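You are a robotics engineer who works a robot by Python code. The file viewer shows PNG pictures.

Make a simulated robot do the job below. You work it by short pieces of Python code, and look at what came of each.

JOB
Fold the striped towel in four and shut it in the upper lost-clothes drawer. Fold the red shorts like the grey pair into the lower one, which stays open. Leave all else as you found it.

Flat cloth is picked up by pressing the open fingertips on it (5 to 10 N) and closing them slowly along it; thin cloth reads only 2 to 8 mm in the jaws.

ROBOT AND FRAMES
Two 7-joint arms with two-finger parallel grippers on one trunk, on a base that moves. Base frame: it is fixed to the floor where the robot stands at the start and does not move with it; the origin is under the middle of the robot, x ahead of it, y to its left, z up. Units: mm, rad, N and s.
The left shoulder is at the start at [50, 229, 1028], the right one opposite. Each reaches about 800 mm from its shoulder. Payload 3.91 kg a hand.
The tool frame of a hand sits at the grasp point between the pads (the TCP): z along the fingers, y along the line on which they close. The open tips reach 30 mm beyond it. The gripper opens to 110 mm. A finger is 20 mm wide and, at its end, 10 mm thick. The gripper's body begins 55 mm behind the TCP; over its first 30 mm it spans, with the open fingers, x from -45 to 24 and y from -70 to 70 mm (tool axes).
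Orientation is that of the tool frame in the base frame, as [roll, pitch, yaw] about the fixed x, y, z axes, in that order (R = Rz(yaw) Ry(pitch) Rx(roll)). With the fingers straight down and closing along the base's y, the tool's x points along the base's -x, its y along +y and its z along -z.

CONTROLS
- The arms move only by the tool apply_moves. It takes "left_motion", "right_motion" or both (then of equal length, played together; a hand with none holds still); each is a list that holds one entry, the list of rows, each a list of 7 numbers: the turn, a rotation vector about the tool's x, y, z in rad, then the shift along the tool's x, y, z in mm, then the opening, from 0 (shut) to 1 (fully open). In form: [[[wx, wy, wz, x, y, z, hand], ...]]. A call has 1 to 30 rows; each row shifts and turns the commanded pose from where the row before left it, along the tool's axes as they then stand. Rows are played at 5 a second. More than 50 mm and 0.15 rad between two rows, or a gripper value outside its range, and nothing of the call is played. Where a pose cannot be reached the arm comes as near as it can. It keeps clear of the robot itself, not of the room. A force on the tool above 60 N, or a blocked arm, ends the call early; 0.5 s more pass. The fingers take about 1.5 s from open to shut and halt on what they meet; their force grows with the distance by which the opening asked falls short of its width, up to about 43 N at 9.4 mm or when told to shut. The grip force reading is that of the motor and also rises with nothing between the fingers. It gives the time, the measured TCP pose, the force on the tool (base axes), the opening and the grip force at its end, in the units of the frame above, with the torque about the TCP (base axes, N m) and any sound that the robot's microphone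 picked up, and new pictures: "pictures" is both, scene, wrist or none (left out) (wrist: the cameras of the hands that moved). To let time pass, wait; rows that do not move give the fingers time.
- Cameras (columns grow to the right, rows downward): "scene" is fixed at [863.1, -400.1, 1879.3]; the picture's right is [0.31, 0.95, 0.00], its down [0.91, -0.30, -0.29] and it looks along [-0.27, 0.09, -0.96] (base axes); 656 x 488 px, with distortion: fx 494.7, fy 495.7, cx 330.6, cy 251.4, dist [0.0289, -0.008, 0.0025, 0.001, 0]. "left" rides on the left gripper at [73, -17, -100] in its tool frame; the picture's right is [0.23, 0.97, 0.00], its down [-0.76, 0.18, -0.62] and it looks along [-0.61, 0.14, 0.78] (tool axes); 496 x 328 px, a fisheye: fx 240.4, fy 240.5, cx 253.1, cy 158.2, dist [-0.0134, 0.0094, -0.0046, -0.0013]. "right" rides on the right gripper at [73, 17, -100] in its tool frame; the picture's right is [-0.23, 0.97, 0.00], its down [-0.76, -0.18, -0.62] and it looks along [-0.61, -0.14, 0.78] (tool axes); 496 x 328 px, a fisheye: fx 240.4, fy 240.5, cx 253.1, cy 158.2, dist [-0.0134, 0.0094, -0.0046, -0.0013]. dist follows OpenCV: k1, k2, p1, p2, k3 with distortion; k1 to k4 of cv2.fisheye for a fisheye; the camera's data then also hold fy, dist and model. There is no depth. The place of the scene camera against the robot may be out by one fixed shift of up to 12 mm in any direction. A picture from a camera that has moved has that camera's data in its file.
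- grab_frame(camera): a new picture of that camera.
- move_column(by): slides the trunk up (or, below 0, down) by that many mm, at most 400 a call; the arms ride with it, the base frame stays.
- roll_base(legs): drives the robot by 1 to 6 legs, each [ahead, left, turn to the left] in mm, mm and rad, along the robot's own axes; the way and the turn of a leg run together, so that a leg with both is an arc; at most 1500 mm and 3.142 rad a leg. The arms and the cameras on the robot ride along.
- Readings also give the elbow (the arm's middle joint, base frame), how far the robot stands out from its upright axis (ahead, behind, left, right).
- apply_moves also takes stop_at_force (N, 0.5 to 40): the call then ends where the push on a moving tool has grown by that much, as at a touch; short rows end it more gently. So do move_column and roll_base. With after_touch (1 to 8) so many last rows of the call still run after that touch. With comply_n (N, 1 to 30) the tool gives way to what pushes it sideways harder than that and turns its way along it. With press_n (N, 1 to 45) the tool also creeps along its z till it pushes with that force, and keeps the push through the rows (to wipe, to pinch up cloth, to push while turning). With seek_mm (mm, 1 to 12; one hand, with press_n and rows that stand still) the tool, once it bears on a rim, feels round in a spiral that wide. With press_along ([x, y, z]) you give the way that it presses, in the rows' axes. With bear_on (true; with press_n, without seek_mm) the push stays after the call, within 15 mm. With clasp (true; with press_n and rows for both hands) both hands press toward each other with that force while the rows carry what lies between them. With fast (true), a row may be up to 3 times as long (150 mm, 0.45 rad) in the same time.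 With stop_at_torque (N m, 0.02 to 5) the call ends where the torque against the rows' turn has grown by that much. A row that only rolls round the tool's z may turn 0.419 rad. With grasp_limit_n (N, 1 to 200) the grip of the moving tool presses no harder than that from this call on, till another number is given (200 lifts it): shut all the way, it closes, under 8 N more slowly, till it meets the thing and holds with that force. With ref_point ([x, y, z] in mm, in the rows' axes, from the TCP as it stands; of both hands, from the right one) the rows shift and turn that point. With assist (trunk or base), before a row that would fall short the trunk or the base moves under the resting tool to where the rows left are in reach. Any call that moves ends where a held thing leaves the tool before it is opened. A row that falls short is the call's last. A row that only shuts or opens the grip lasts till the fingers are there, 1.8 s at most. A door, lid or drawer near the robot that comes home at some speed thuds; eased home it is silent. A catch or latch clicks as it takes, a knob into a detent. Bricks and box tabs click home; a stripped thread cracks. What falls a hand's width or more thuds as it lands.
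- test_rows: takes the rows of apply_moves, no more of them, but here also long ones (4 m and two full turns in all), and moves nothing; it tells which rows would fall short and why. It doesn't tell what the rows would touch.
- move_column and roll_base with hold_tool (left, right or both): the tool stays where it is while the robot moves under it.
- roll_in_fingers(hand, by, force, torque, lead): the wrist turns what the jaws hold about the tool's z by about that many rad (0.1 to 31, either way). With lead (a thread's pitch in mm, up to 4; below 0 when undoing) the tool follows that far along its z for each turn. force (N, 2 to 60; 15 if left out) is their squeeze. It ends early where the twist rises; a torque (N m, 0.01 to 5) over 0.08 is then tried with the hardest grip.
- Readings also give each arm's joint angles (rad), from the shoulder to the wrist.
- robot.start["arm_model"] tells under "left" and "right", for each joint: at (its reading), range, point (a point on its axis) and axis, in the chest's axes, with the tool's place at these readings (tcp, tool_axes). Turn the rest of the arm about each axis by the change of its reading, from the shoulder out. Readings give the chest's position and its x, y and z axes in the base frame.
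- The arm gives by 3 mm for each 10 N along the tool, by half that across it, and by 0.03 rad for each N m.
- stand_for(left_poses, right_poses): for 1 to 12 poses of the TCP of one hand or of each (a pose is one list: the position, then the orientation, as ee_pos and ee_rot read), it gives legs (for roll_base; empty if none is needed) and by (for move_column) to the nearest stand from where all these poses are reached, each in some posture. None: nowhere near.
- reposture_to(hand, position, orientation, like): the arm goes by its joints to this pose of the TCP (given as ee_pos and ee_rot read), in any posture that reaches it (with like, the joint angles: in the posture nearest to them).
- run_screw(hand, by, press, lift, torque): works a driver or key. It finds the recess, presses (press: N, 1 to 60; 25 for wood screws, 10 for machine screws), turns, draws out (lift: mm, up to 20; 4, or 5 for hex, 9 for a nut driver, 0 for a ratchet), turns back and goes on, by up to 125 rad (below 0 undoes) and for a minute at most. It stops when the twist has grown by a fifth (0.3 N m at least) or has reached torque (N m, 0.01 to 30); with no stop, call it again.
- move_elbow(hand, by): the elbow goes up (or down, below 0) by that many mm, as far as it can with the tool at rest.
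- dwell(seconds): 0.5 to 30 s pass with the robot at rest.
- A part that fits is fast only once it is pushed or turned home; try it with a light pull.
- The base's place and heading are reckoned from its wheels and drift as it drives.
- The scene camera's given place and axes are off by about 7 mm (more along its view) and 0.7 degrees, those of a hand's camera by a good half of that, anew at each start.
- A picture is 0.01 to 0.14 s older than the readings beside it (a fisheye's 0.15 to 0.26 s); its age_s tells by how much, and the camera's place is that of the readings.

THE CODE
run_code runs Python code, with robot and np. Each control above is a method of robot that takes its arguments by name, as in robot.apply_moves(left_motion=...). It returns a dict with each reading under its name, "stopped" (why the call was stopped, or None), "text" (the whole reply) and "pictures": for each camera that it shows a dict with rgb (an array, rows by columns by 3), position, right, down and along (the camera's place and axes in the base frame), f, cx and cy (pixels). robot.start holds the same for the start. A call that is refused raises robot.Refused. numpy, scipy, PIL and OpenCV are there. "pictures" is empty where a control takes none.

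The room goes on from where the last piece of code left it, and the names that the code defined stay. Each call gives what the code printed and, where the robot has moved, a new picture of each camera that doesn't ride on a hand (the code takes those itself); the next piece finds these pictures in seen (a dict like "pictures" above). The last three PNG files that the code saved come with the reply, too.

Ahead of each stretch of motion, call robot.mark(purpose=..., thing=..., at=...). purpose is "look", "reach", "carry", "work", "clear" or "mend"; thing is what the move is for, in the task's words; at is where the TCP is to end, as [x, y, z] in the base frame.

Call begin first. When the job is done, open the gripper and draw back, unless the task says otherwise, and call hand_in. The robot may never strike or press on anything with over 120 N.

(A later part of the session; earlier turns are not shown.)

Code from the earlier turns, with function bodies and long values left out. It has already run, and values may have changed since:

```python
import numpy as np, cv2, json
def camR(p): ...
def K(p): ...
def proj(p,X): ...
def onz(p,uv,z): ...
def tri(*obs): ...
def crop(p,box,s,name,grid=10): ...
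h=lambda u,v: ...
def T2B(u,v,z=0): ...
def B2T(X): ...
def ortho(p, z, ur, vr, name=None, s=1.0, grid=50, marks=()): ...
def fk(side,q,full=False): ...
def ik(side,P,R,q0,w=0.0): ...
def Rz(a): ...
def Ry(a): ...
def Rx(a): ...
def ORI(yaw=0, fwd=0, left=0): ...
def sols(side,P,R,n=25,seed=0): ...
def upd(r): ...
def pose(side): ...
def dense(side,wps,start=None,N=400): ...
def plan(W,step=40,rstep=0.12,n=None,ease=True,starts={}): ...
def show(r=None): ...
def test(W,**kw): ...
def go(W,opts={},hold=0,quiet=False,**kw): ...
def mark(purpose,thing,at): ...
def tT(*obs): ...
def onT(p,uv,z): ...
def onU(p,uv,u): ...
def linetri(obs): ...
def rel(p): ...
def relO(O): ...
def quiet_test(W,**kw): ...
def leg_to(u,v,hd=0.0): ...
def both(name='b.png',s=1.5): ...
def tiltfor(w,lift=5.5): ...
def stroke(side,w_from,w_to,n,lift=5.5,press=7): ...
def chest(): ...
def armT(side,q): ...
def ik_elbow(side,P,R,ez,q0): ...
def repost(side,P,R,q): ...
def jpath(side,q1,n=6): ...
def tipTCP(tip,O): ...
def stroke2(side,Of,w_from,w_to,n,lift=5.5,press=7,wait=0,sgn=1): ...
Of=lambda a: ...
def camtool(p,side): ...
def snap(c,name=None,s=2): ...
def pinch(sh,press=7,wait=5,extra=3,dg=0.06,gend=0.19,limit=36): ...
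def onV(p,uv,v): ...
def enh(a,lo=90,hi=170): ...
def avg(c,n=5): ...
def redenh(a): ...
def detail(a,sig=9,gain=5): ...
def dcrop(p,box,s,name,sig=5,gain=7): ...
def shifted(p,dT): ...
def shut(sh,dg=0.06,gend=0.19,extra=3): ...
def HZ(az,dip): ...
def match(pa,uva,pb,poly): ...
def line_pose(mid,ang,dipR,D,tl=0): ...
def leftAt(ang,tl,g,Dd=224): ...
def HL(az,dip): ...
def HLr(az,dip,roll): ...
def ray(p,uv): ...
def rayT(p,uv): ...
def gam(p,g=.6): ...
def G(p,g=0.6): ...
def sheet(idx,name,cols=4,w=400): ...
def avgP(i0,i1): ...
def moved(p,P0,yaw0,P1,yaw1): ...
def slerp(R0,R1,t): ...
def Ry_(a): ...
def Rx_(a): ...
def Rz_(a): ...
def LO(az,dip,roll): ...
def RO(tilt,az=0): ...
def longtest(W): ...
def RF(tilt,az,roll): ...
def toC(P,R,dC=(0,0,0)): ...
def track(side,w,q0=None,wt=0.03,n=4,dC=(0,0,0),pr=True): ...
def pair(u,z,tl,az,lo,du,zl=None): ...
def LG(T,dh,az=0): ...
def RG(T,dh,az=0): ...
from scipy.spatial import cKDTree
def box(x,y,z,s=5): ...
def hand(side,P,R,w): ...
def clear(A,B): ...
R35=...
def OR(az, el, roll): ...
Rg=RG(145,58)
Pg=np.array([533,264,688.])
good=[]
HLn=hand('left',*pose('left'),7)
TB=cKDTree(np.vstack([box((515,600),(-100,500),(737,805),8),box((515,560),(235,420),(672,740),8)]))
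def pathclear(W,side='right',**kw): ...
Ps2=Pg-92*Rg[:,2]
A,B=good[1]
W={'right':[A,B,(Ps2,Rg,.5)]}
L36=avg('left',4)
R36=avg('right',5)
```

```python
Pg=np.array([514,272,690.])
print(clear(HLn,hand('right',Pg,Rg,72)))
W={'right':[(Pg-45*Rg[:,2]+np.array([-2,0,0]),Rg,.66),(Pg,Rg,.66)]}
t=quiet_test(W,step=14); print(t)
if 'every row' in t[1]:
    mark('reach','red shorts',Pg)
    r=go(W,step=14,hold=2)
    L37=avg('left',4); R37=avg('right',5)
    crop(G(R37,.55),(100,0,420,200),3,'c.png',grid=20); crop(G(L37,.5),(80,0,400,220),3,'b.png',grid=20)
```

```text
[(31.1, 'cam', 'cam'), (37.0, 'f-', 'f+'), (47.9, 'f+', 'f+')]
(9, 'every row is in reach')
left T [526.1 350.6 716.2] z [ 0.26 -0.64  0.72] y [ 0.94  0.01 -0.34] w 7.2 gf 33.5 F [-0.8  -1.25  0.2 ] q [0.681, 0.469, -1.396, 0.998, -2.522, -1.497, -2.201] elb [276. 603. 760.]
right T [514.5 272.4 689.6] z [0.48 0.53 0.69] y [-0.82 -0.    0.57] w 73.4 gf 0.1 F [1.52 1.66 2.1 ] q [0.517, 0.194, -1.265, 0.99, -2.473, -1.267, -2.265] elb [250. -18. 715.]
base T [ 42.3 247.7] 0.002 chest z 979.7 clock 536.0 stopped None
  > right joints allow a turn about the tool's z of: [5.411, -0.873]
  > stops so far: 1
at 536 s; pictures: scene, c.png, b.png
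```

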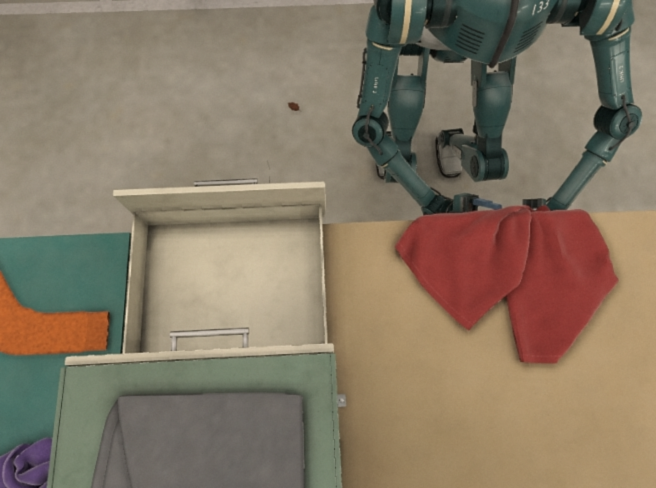

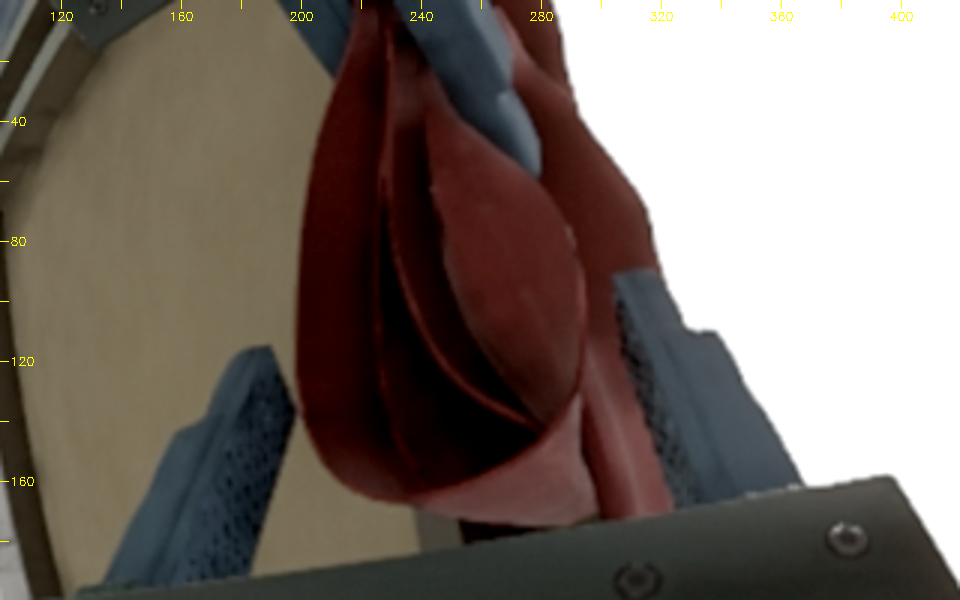

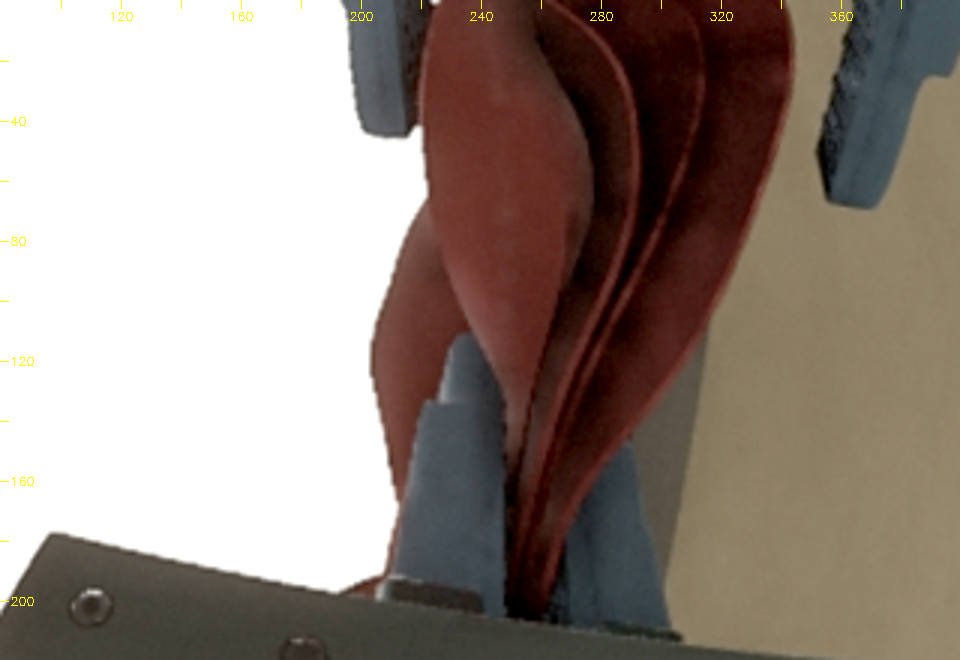

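```python
r=go({'right':[(Pg+np.array([0,-13,0]),Rg,.58)]},step=10,quiet=True)
r=shut({'right':np.array([3.,0,-1])},dg=0.08)
L38=avg('left',4); R38=avg('right',5)
crop(G(R38,.55),(100,0,420,200),3,'c.png',grid=20); crop(G(L38,.5),(80,0,400,220),3,'b.png',grid=20)
```

```text
left T [526.1 350.6 716.2] z [ 0.26 -0.64  0.72] y [ 0.94  0.01 -0.34] w 7.2 gf 34.0 F [-0.61 -1.2   0.  ] q [0.681, 0.469, -1.396, 0.998, -2.522, -1.497, -2.201] elb [276. 603. 760.]
right T [516.8 258.7 689.4] z [0.49 0.53 0.69] y [-0.82  0.01  0.58] w 7.1 gf 30.7 F [1.27 1.8  2.5 ] q [0.511, 0.227, -1.258, 1.014, -2.466, -1.265, -2.26] elb [249. -29. 716.]
base T [ 42.3 247.7] 0.002 chest z 979.7 clock 539.9 stopped None
  > right joints allow a turn about the tool's z of: [5.411, -0.873]
  > stops so far: 1
at 540 s; pictures: scene, c.png, b.png
```

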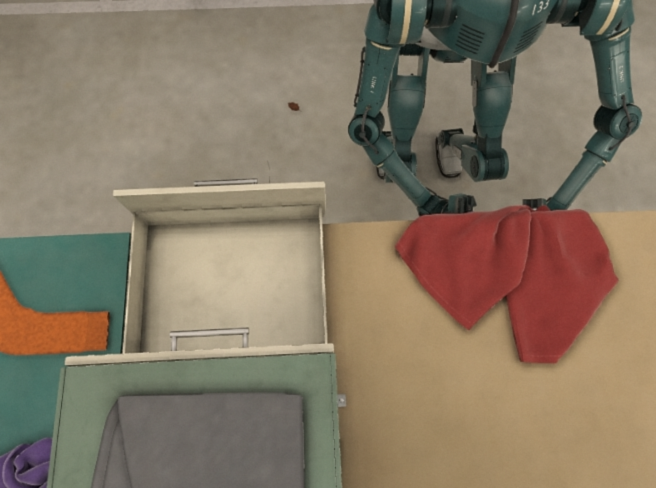

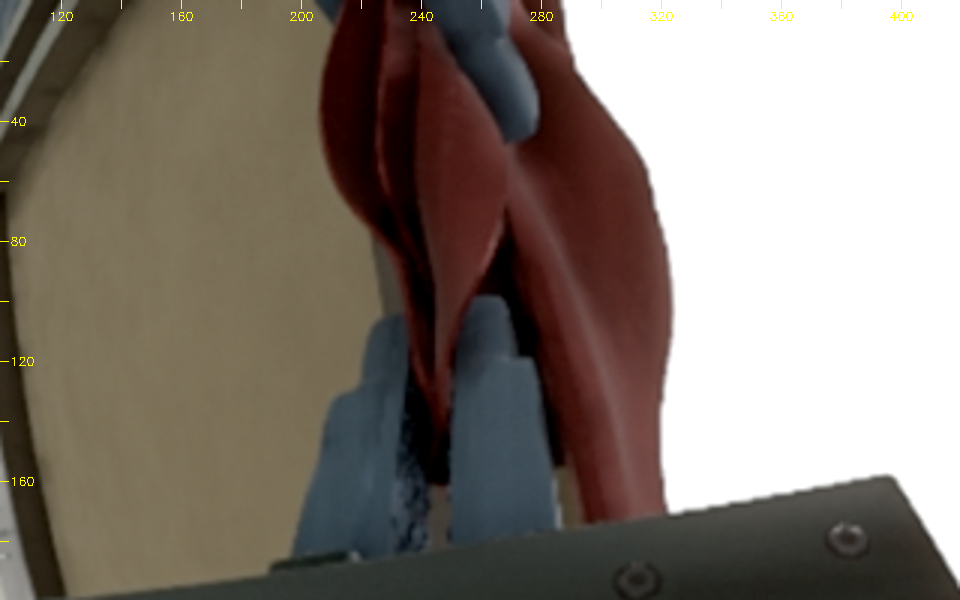

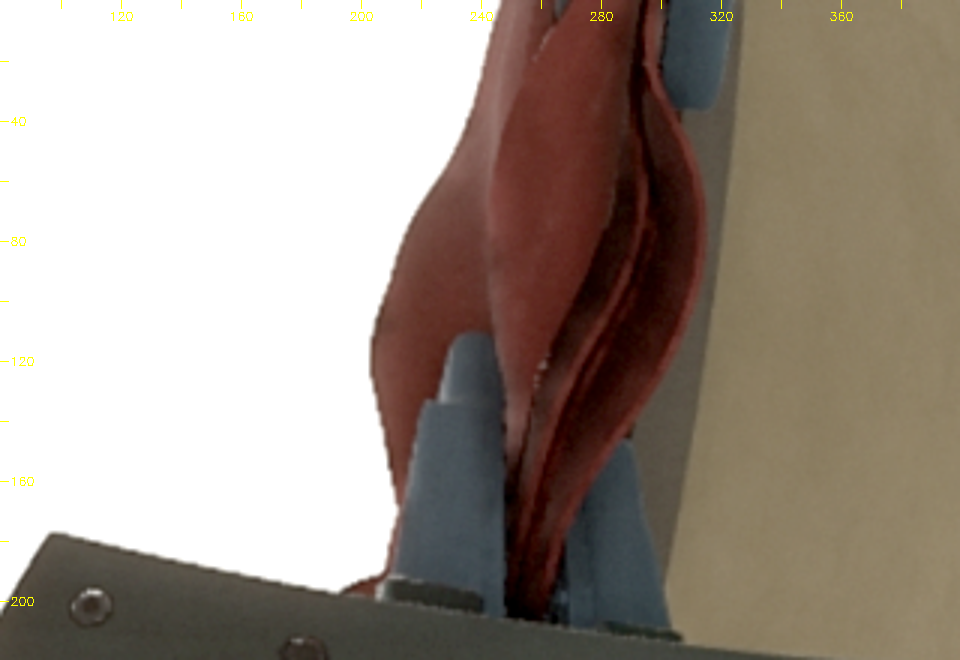

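```python
PLn,RLn=pose('left'); PRn,RRn=pose('right')
def two(u,vm,z,T,dl,dr,az=0,skew=0,gap=97):
    # vm: middle between the TCPs; skew: left TCP deeper into the garment by that many mm
    a=Rz_(az)@Ry_(-T)@np.array([0,0,-1.]); e=Rz_(az)@np.array([0,1.,0]); m=np.array([u,vm,z],float); h_=np.sqrt(gap**2-skew**2)/2
    return (m+h_*e+skew/2*a,LG(T,dl,az),0),(m-h_*e-skew/2*a,RG(T,dr,az),0)
rng=np.random.default_rng(2); good=[]
for i in range(50):
    vm1=rng.uniform(240,300); az=rng.uniform(-10,15); u2=rng.uniform(470,520); z2=rng.uniform(830,900); T2=rng.uniform(70,100); u3=rng.uniform(560,650); z3=rng.uniform(920,1020); T3=rng.uniform(45,75)
    pts=[two(478,302,745,128,53,53,0,22),two(u2,(vm1+300)/2,z2,T2,57,48,az/2,15),two(u3,vm1,z3,T3,62,45,az,10),two(620,vm1,1060,20,64,44,0,8)]
    t=longtest({'left':[p[0] for p in pts],'right':[p[1] for p in pts]})
    if 'every' in t: good.append(pts); print(i,np.round([vm1,az,u2,z2,T2,u3,z3,T3]))
    elif i<10: print(t[:260])
print(len(good))
```

```text
left hand would fall short: row 3, 4 (row 3: joint 3, 7 at its end (1 is at the shoulder); short by 11.0 mm and 0.052 rad; another posture of the arm reaches the last pose; with assist the robot looks for a place from which the rows are in reach)
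left hand would fall short: row 4 (row 4: joint 3, 7 at its end (1 is at the shoulder); short by 71.0 mm and 0.576 rad; another posture of the arm reaches the last pose; with assist the robot looks for a place from which the rows are in reach)
left hand would fall short: row 4 (row 4: joint 3, 7 at its end (1 is at the shoulder); short by 41.0 mm and 0.646 rad; another posture of the arm reaches the last pose; with assist the robot looks for a place from which the rows are in reach)
left hand would fall short: row 4 (row 4: joint 3, 7 at its end (1 is at the shoulder); short by 77.0 mm and 0.541 rad; another posture of the arm reaches the last pose; with assist the robot looks for a place from which the rows are in reach)
left hand would fall short: row 4 (row 4: joint 3, 7 at its end (1 is at the shoulder); short by 48.0 mm and 0.611 rad; another posture of the arm reaches the last pose; with assist the robot looks for a place from which the rows are in reach)
left hand would fall short: row 4 (row 4: joint 3, 7 at its end (1 is at the shoulder); short by 90.0 mm and 0.541 rad; another posture of the arm reaches the last pose; with assist the robot looks for a place from which the rows are in reach)
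left hand would fall short: row 4 (row 4: joint 3 at its end (1 is at the shoulder); short by 71.0 mm and 0.681 rad; another posture of the arm reaches the last pose; with assist the robot looks for a place from which the rows are in reach)
left hand would fall short: row 4 (row 4: joint 3, 7 at its end (1 is at the shoulder); short by 90.0 mm and 0.489 rad; another posture of the arm reaches the last pose; with assist the robot looks for a place from which the rows are in reach)
left hand would fall short: row 4 (row 4: joint 3, 7 at its end (1 is at the shoulder); short by 56.0 mm and 0.593 rad; another posture of the arm reaches the last pose; with assist the robot looks for a place from which the rows are in reach)
left hand would fall short: row 4 (row 4: joint 3, 7 at its end (1 is at the shoulder); short by 66.0 mm and 0.593 rad; another posture of the arm reaches the last pose; with assist the robot looks for a place from which the rows are in reach)
24 [283.  -4. 474. 882.  71. 623. 948.  60.]
26 [277.  -3. 519. 854.  90. 626. 947.  45.]
45 [292.  -5. 510. 873.  89. 621. 995.  71.]
3
at 540 s; pictures: scene
```

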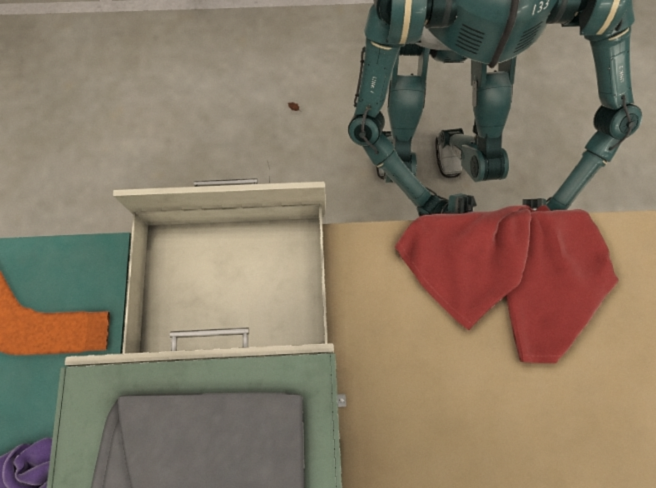

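```python
TT=cKDTree(np.vstack([box((540,700),(0,600),(776,801),6),box((564,584),(0,600),(737,776),6)]))
def chk(W,**kw):
    rows,ps=plan(W,**kw); a=b=1e9
    for i in range(2,len(ps['left'][0])):
        A=np.vstack(list(hand('left',ps['left'][0][i],ps['left'][1][i],7).values())); B=np.vstack(list(hand('right',ps['right'][0][i],ps['right'][1][i],7).values()))
        a=min(a,TT.query(np.vstack([A,B]))[0].min()); b=min(b,cKDTree(A).query(B)[0].min())
    g=np.linalg.norm(ps['left'][0]-ps['right'][0],axis=1)
    return round(a,1),round(b,1),np.round([g.min(),g.max()],1)
for pts in good:
    W={'left':[p[0] for p in pts],'right':[p[1] for p in pts]}
    print(quiet_test(W,step=30,rstep=0.11),chk(W,step=30,rstep=0.11))
```

```text
(31, 'too long') (np.float64(22.2), np.float64(43.0), array([96.2, 97.1]))
(27, 'left hand would fall short: row 21, 22, 23, 24, 25, 26, 27 (row 21: joint 3, 7 at its end (1 is at the shoulder); short by 6.0 mm and 0.035 rad; another posture of the arm reaches the last pose; with assist the robot looks for a place from which the rows are in reach)') (np.float64(7.3), np.float64(42.7), array([95.9, 97.2]))
(30, 'left hand would fall short: row 23, 24, 25, 26, 27, 28, 29 (row 23: joint 3, 7 at its end (1 is at the shoulder); short by 9.0 mm and 0.087 rad; another posture of the arm reaches the last pose; with assist the robot looks for a place from which the rows are in reach)') (np.float64(11.0), np.float64(43.1), array([96.2, 97.2]))
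at 540 s; pictures: scene
```

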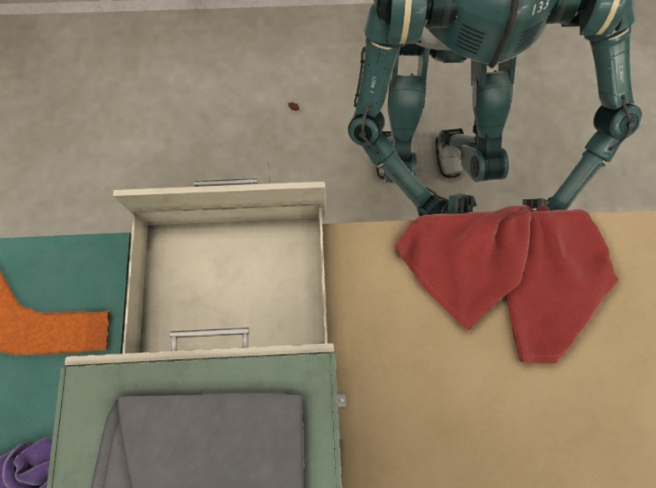

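```python
rng=np.random.default_rng(5); good=[]
for i in range(45):
    vm1=rng.uniform(250,320); az=rng.uniform(-12,5); u2=rng.uniform(470,500); z2=rng.uniform(830,890); T2=rng.uniform(75,100); u3=rng.uniform(560,640); z3=rng.uniform(920,990); T3=rng.uniform(45,70); dl=rng.uniform(42,55); dr=rng.uniform(42,58)
    pts=[two(476,303,748,128,51,55,0,22),two(u2,(vm1+300)/2,z2,T2,dl,dr,az/2,15),two(u3,vm1,z3,T3,dl,dr,az,10),two(630,vm1,1040,28,60,46,az/2,8)]
    W={'left':[p[0] for p in pts],'right':[p[1] for p in pts]}
    n,t=quiet_test(W,step=34,rstep=0.125)
    if 'every' in t: good.append(pts); print(i,n,np.round([vm1,az,u2,z2,T2,u3,z3,T3,dl,dr]),chk(W,step=34,rstep=0.125))
    elif i<6: print(t[:160])
print(len(good))
```

```text
right hand would fall short: row 20, 21, 22, 23, 24 (row 20: joint 3 at its end (1 is at the shoulder); short by 17.0 mm and 0.07 rad; another posture of the ar
1 23 [296.  -8. 483. 888.  97. 628. 947.  57.  51.  43.] (np.float64(22.7), np.float64(43.4), array([96.2, 97.6]))
2 24 [289.  -7. 496. 834.  92. 630. 936.  67.  53.  42.] (np.float64(11.3), np.float64(42.7), array([96. , 97.3]))
right hand would fall short: row 21, 22, 23, 24, 25 (row 21: joint 3, 7 at its end (1 is at the shoulder); short by 9.0 mm and 0.052 rad; another posture of the
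right hand would fall short: row 19 (row 19: joint 3 at its end (1 is at the shoulder); short by 17.0 mm and 0.087 rad; another posture of the arm reaches the l
left hand would fall short: row 19 (row 19: joint 3 at its end (1 is at the shoulder); short by 7.0 mm and 0.052 rad; another posture of the arm reaches the las
6 24 [298.  -4. 477. 868.  78. 615. 964.  54.  52.  45.] (np.float64(22.9), np.float64(43.1), array([96.2, 97.4]))
7 25 [277.   2. 481. 873.  90. 635. 989.  63.  53.  44.] (np.float64(22.3), np.float64(42.7), array([95.9, 97.3]))
8 24 [300.   2. 482. 863.  87. 637. 942.  55.  42.  49.] (np.float64(22.9), np.float64(40.7), array([96.2, 97.1]))
9 23 [294.   4. 498. 850. 100. 575. 978.  49.  47.  43.] (np.float64(17.6), np.float64(41.8), array([96.1, 97.2]))
10 23 [310.   2. 474. 862.  81. 599. 959.  48.  53.  46.] (np.float64(24.7), np.float64(43.3), array([96.2, 97.3]))
12 24 [310.  -6. 494. 854.  90. 619. 955.  62.  51.  42.] (np.float64(17.7), np.float64(43.3), array([96.2, 97.5]))
13 27 [253.  -9. 476. 842.  76. 577. 962.  67.  47.  48.] (np.float64(23.3), np.float64(42.3), array([95.8, 97.5]))
16 23 [251.  -3. 485. 866.  93. 602. 959.  57.  50.  46.] (np.float64(21.8), np.float64(42.6), array([95.9, 97.3]))
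17 23 [289.  -1. 476. 889.  94. 636. 941.  56.  45.  43.] (np.float64(23.7), np.float64(41.0), array([96. , 97.1]))
19 23 [288.  -4. 478. 859.  98. 576. 971.  51.  45.  47.] (np.float64(23.1), np.float64(41.4), array([95.9, 97.2]))
23 24 [276.  -6. 472. 847.  81. 565. 958.  56.  42.  44.] (np.float64(25.0), np.float64(40.2), array([95.8, 97.5]))
25 23 [298.  -8. 484. 845.  97. 636. 925.  58.  44.  48.] (np.float64(6.6), np.float64(41.4), array([96.2, 97.4]))
26 25 [302.   0. 476. 850.  86. 591. 968.  65.  46.  49.] (np.float64(24.1), np.float64(42.3), array([96.2, 97. ]))
27 24 [255.  -6. 498. 860.  89. 608. 960.  65.  45.  47.] (np.float64(17.0), np.float64(41.6), array([95.8, 97.3]))
28 24 [312.  -4. 499. 838.  95. 598. 953.  67.  44.  50.] (np.float64(13.1), np.float64(41.7), array([96.2, 97.2]))
29 24 [267.  -6. 495. 854.  95. 561. 990.  69.  51.  45.] (np.float64(15.6), np.float64(42.6), array([95.9, 97.3]))
32 25 [264.   5. 481. 864.  89. 583. 971.  70.  50.  43.] (np.float64(22.6), np.float64(42.7), array([95.9, 97.4]))
33 23 [307.  -1. 485. 869.  82. 584. 956.  47.  50.  45.] (np.float64(22.1), np.float64(43.0), array([96.2, 97.1]))
34 25 [268.   3. 488. 845.  92. 640. 983.  65.  46.  51.] (np.float64(20.2), np.float64(42.6), array([95.9, 97.4]))
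35 23 [291. -10. 491. 861.  88. 619. 925.  50.  55.  47.] (np.float64(18.3), np.float64(42.8), array([96.1, 98. ]))
37 24 [314.  -5. 472. 851.  88. 590. 971.  64.  54.  50.] (np.float64(24.5), np.float64(43.4), array([96.2, 97.2]))
38 27 [267.   3. 497. 838.  80. 613. 977.  69.  42.  45.] (np.float64(15.4), np.float64(40.2), array([95.9, 97.4]))
40 23 [259.  -6. 480. 857.  79. 617. 978.  45.  54.  43.] (np.float64(22.4), np.float64(42.6), array([95.8, 97.5]))
41 23 [271.  -4. 483. 843.  93. 627. 936.  49.  49.  44.] (np.float64(21.1), np.float64(42.6), array([95.9, 97.3]))
42 23 [316.   2. 495. 855.  95. 591. 952.  48.  42.  53.] (np.float64(19.8), np.float64(41.8), array([96.2, 97.3]))
27
at 540 s; pictures: scene
```

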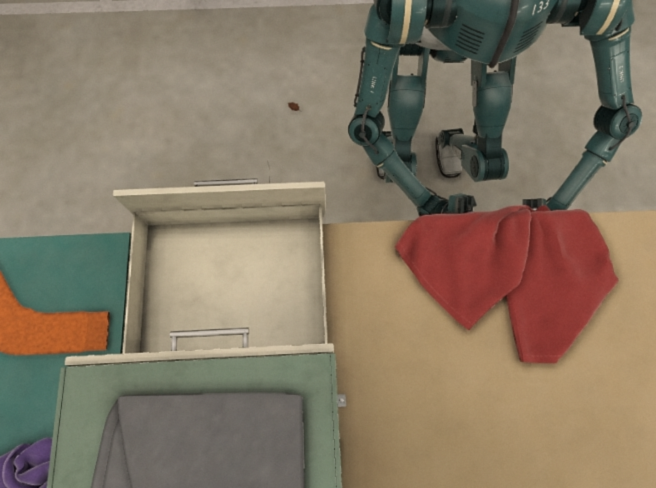

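```python
pts=[two(476,303,748,128,51,55,0,22),two(481,296,862,88,48,45,-1,15),two(600,290,962,55,48,45,-2,10),two(630,290,1040,28,60,46,-1,8)]
W={'left':[p[0] for p in pts],'right':[p[1] for p in pts]}
t=quiet_test(W,step=34,rstep=0.125); print(t,chk(W,step=34,rstep=0.125))
if 'every' in t[1]:
    mark('carry','red shorts',(630,290,1320))
    r=go(W,step=34,rstep=0.125)
    if not r['stopped']:
        r=upd(robot.move_column(by=285)); show(r)
    S39=avg('scene',4); L39,R39=both('b.png'); crop(G(S39,.7),(400,100,656,400),4,'a.png')
```

```text
(23, 'every row is in reach') (np.float64(22.3), np.float64(42.5), array([96.1, 97.2]))
left T [ 634.7  338.1 1035.5] z [ 0.4  -0.51 -0.76] y [-0.88  0.02 -0.47] w 7.0 gf 33.1 F [ 0.29 -1.06 -1.8 ] q [2.491, 0.298, -2.532, 1.3, -0.187, 0.81, -1.435] elb [ 287.  561. 1208.]
right T [ 627.8  242.1 1042.6] z [ 0.35  0.69 -0.64] y [ 0.88 -0.01  0.47] w 6.6 gf 28.3 F [0.75 0.31 1.2 ] q [2.468, 0.19, -2.546, 1.293, 0.211, 0.712, -1.639] elb [ 298.  -26. 1209.]
base T [ 42.3 247.7] 0.002 chest z 979.7 clock 546.7 stopped None
  > left joints allow a turn about the tool's z of: [1.92, -4.363]
  > right joints allow a turn about the tool's z of: [4.538, -2.094]
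  > stops so far: 1
left T [ 634.6  337.1 1319.8] z [ 0.39 -0.51 -0.77] y [-0.89  0.02 -0.46] w 7.0 gf 33.5 F [ 0.1  -1.11 -2.6 ] q [2.489, 0.295, -2.532, 1.297, -0.185, 0.815, -1.433] elb [ 289.  559. 1493.]
right T [ 628.2  242.5 1326.7] z [ 0.35  0.69 -0.64] y [ 0.88 -0.01  0.47] w 6.6 gf 28.2 F [0.82 0.02 1.3 ] q [2.464, 0.194, -2.543, 1.297, 0.208, 0.705, -1.639] elb [ 298.  -26. 1493.]
base T [ 42.3 247.7] 0.002 chest z 1265.0 clock 551.0 stopped None
  > stops so far: 1
at 553 s; pictures: scene, b.png, a.png
```

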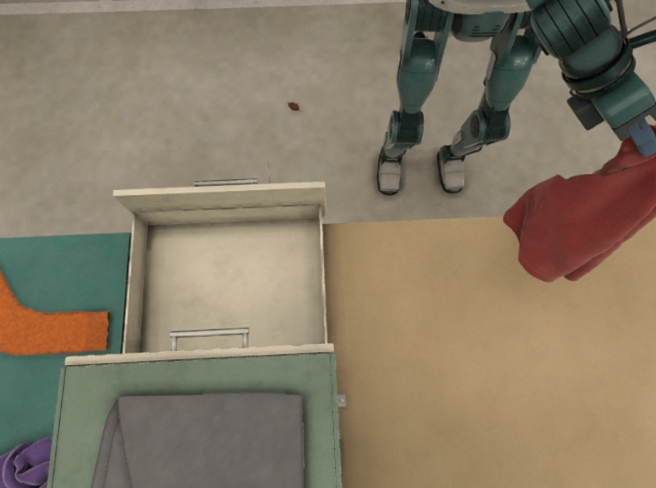

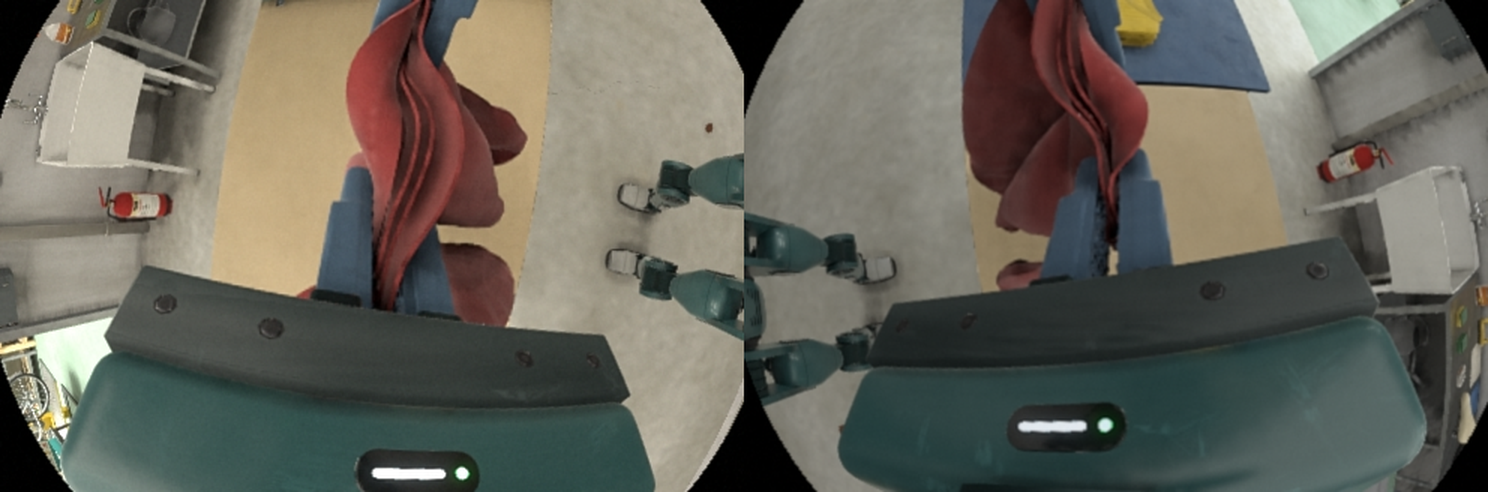

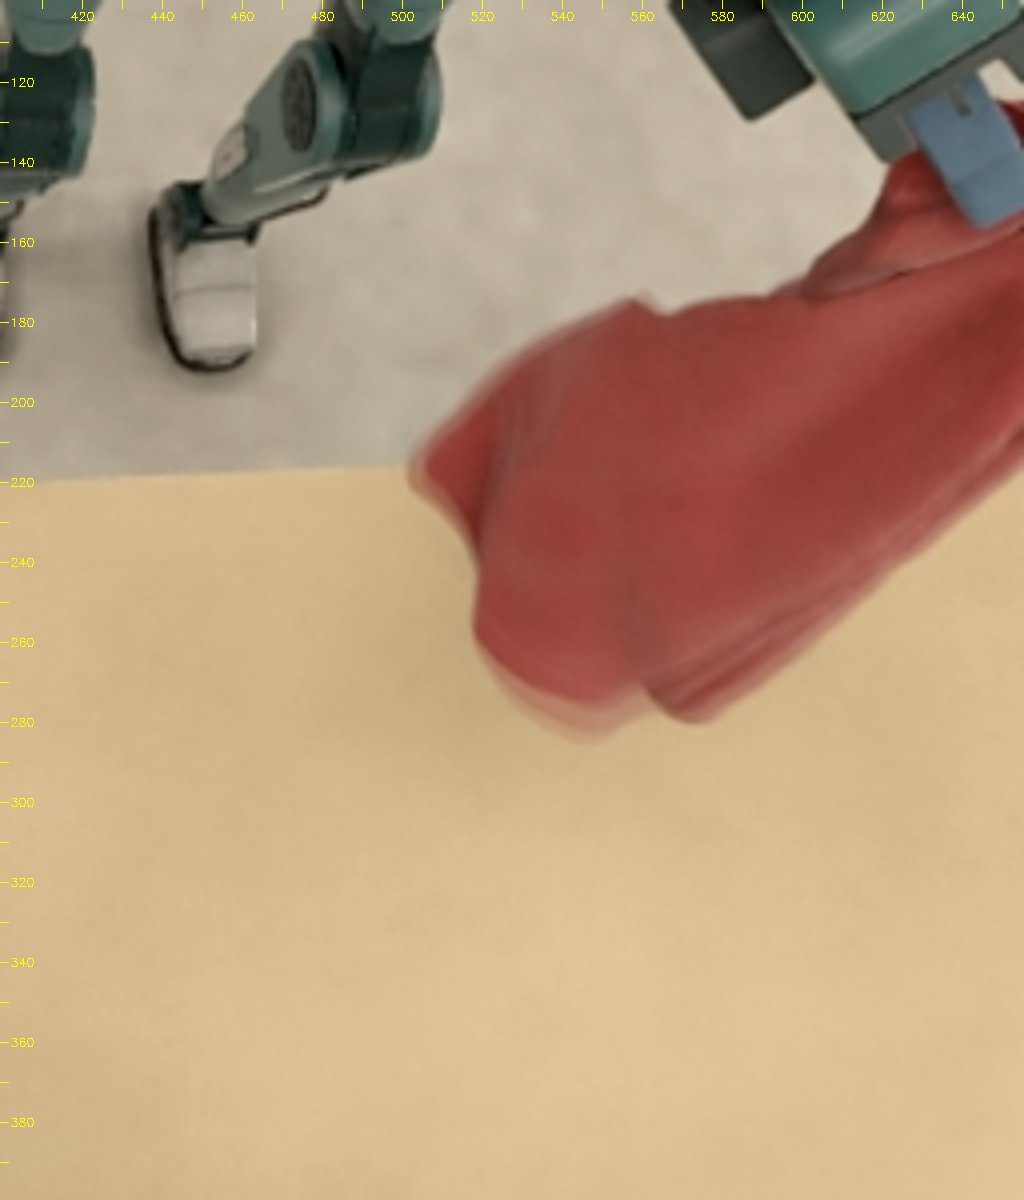

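```python
pts=[two(560,275,1325,20,58,48,0,16,103),two(480,250,1300,15,56,50,0,22,106)]
W={'left':[p[0] for p in pts],'right':[p[1] for p in pts]}
t=quiet_test(W,step=20,rstep=0.08); print(t,chk(W,step=20,rstep=0.08))
if 'every' in t[1]:
    mark('carry','red shorts',(480,250,1300))
    r=go(W,step=20,rstep=0.08,hold=4)
    S40=avg('scene',3); L40,R40=both('b.png'); crop(G(S40,.7),(400,0,656,260),4,'a.png')
```

```text
(11, 'every row is in reach') (np.float64(459.7), np.float64(48.8), array([ 95., 106.]))
left T [ 482.7  301.  1290.3] z [ 0.22 -0.56 -0.8 ] y [-0.96 -0.   -0.27] w 7.0 gf 33.2 F [ 0.47 -4.02 -1.4 ] q [2.522, 0.602, -2.18, 1.859, -0.651, 0.805, -0.785] elb [ 256.  642. 1474.]
right T [ 476.3  198.3 1310.8] z [ 0.19  0.64 -0.74] y [0.97 0.   0.25] w 6.5 gf 27.5 F [0.73 3.41 0.2 ] q [2.58, 0.637, -2.234, 1.861, -0.468, 0.775, -0.935] elb [ 242. -150. 1477.]
base T [ 42.3 247.7] 0.002 chest z 1264.8 clock 558.6 stopped None
  > left joints allow a turn about the tool's z of: [2.443, -4.189]
  > right joints allow a turn about the tool's z of: [4.363, -2.443]
  > stops so far: 1
at 561 s; pictures: scene, b.png, a.png
```

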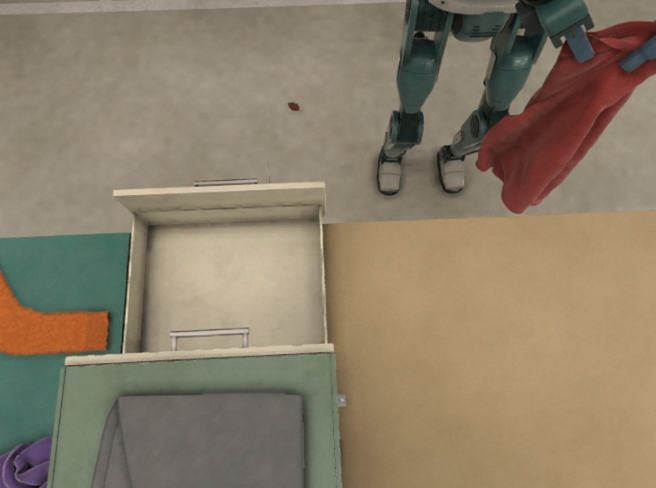

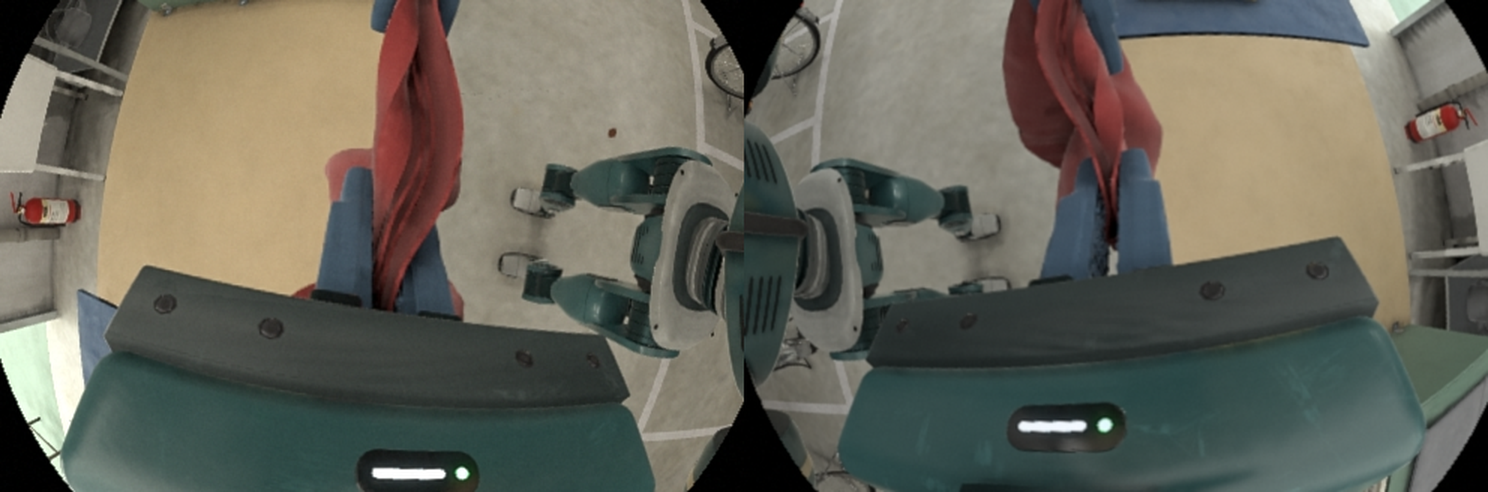

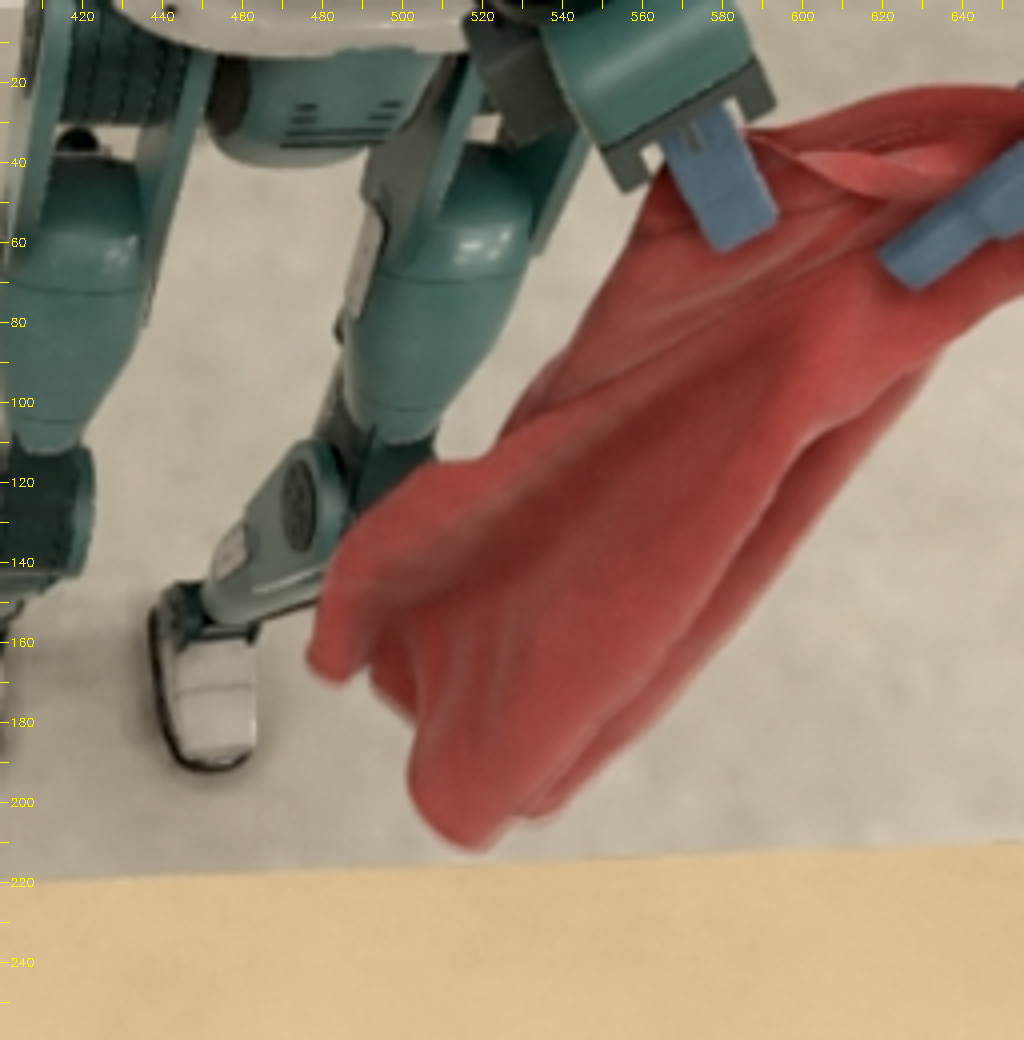

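```python
mark('work','red shorts',(640,250,862))
r=upd(robot.move_column(by=-215))
pts=[two(484,250,960,14,56,50,0,20,104),two(520,250,885,12,56,50,0,18,103),two(640,250,862,10,56,50,0,18,103)]
W={'left':[p[0] for p in pts],'right':[p[1] for p in pts]}
t=quiet_test(W,step=28,rstep=0.08); print(t,chk(W,step=28,rstep=0.08))
if 'every' in t[1]:
    r=go(W,step=28,rstep=0.08)
    S41=avg('scene',3); L41,R41=both('b.png'); ortho(S41,805,(430,1000),(-20,560),'a.png',1.6)
```

```text
(15, 'every row is in reach') (np.float64(19.9), np.float64(53.6), array([103. , 104.9]))
left T [640.8 300.7 852.5] z [ 0.13 -0.56 -0.82] y [-0.99  0.01 -0.17] w 7.3 gf 34.4 F [-3.02 -1.86  0.5 ] q [1.773, 0.367, -2.107, 1.178, -0.693, 0.785, -1.215] elb [ 385.  576. 1100.]
right T [639.3 199.5 872.1] z [ 0.14  0.64 -0.75] y [ 0.98 -0.    0.18] w 6.5 gf 28.2 F [0.34 1.03 1.9 ] q [1.78, 0.426, -2.079, 1.211, -0.595, 0.768, -1.307] elb [ 379.  -90. 1101.]
base T [ 42.3 247.7] 0.002 chest z 1050.6 clock 568.3 stopped None
  > left joints allow a turn about the tool's z of: [1.92, -4.538]
  > right joints allow a turn about the tool's z of: [4.712, -1.92]
  > stops so far: 1
at 570 s; pictures: scene, b.png, a.png
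```

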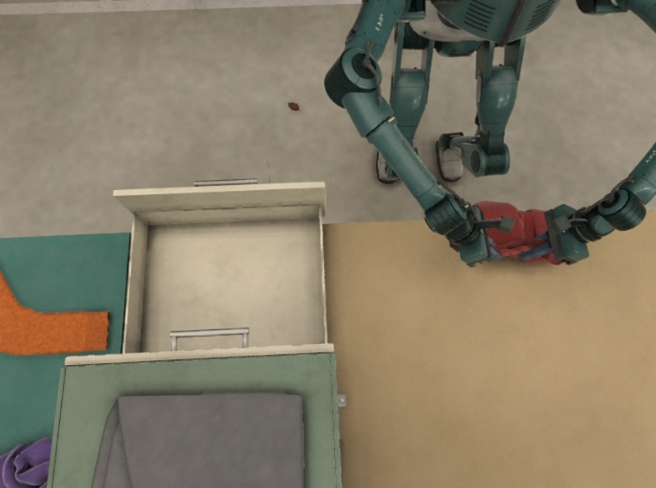

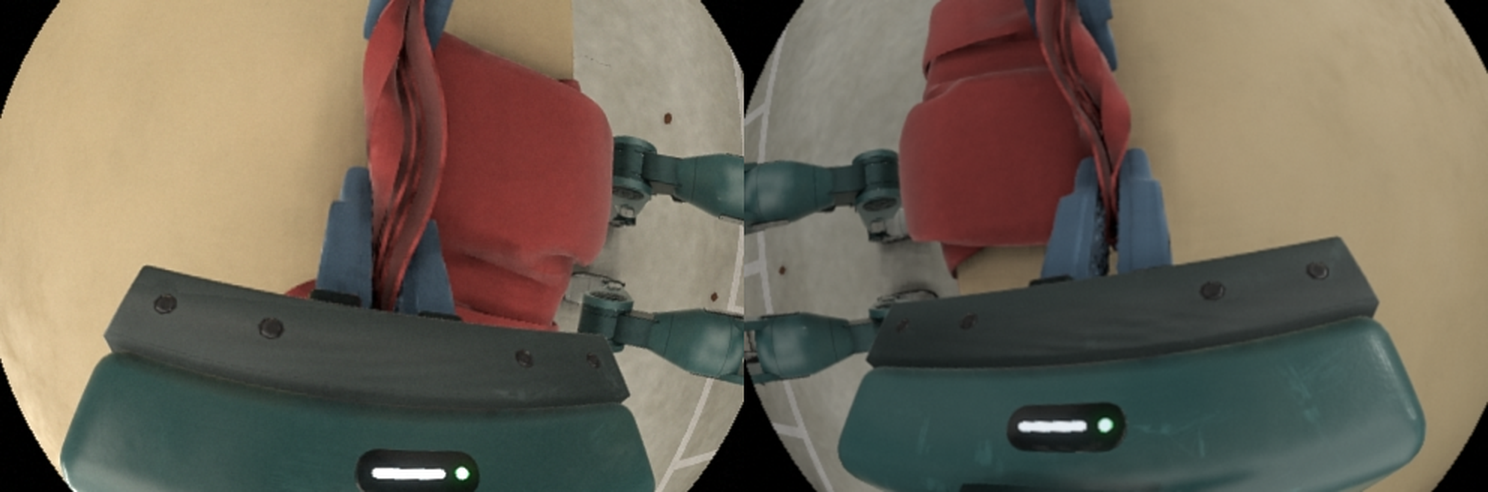

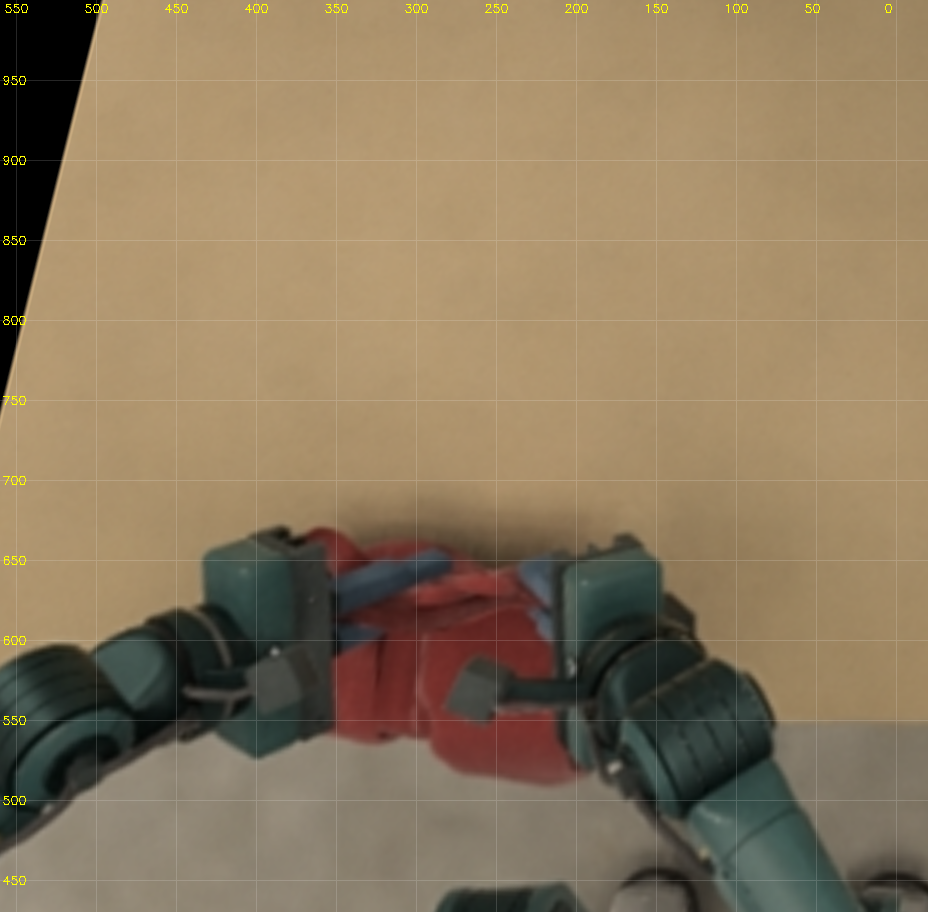

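```python
pts=[two(680,250,860,10,56,50,10,14,103),two(715,250,858,12,56,50,16,10,103)]
W={'left':[p[0] for p in pts],'right':[p[1] for p in pts]}
t=quiet_test(W,step=15,rstep=0.06); print(t,chk(W,step=15,rstep=0.06))
if 'every' in t[1]:
    mark('work','red shorts',(715,250,858))
    r=go(W,step=15,rstep=0.06,hold=2)
    S41=avg('scene',3); L41,R41=both('b.png'); ortho(S41,805,(430,1000),(-20,560),'a.png',1.6)
```

```text
(8, 'right hand would fall short: row 6, 7, 8 (row 6: the arm is stretched; short by 9.0 mm and 0.017 rad; no clear posture reaches the last pose from here; it does with the base 100.0 mm ahead and 0.0 to the left; it does with the tool turned by [0.07, -0.401, -0.332] rad about the base axes; with assist the robot looks for a place from which the rows are in reach)') (np.float64(19.7), np.float64(52.1), array([102.8, 103.1]))
at 572 s; pictures: scene
```

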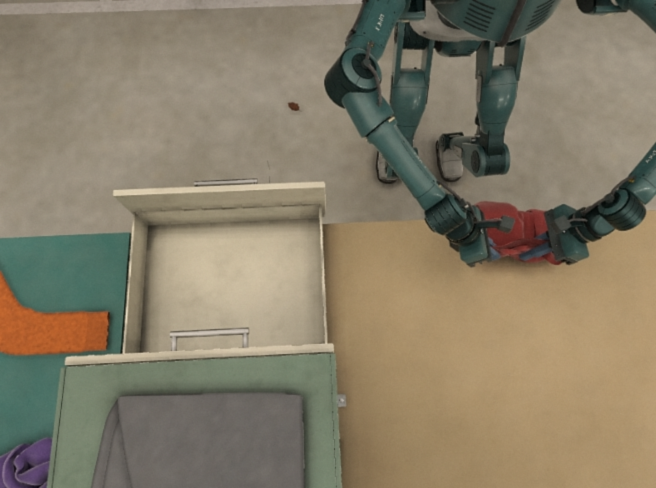

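```python
pts=[two(672,250,860,14,56,50,15,10,103)]
W={'left':[p[0] for p in pts],'right':[p[1] for p in pts]}
t=quiet_test(W,step=10,rstep=0.06); print(t,chk(W,step=10,rstep=0.06))
if 'every' in t[1]:
    mark('work','red shorts',(830,250,860))
    r=go(W,step=10,rstep=0.06,quiet=True)
    r=upd(robot.roll_base(legs=[leg_to(200,248,0)])); show(r)
    S41=avg('scene',3); L41,R41=both('b.png'); ortho(S41,805,(430,1000),(-20,560),'a.png',1.6)
```

```text
(7, 'every row is in reach') (np.float64(20.0), np.float64(51.8), array([102.2, 103.1]))
left T [820.4 300.  853.7] z [ 0.34 -0.49 -0.8 ] y [-0.94 -0.25 -0.24] w 7.1 gf 33.6 F [ 0.84 -4.23 -1.3 ] q [1.88, 0.316, -2.276, 1.276, -0.778, 0.51, -0.862] elb [ 540.  563. 1129.]
right T [842.4 201.4 865.1] z [ 0.01  0.67 -0.74] y [0.94 0.25 0.24] w 6.5 gf 27.5 F [-0.54  2.75  3.8 ] q [1.597, 0.202, -1.915, 0.621, -0.541, 1.175, -1.749] elb [ 559.  -21. 1052.]
base T [198.9 253.4] -0.003 chest z 1050.6 clock 575.3 stopped None
  > stops so far: 1
at 578 s; pictures: scene, b.png, a.png
```

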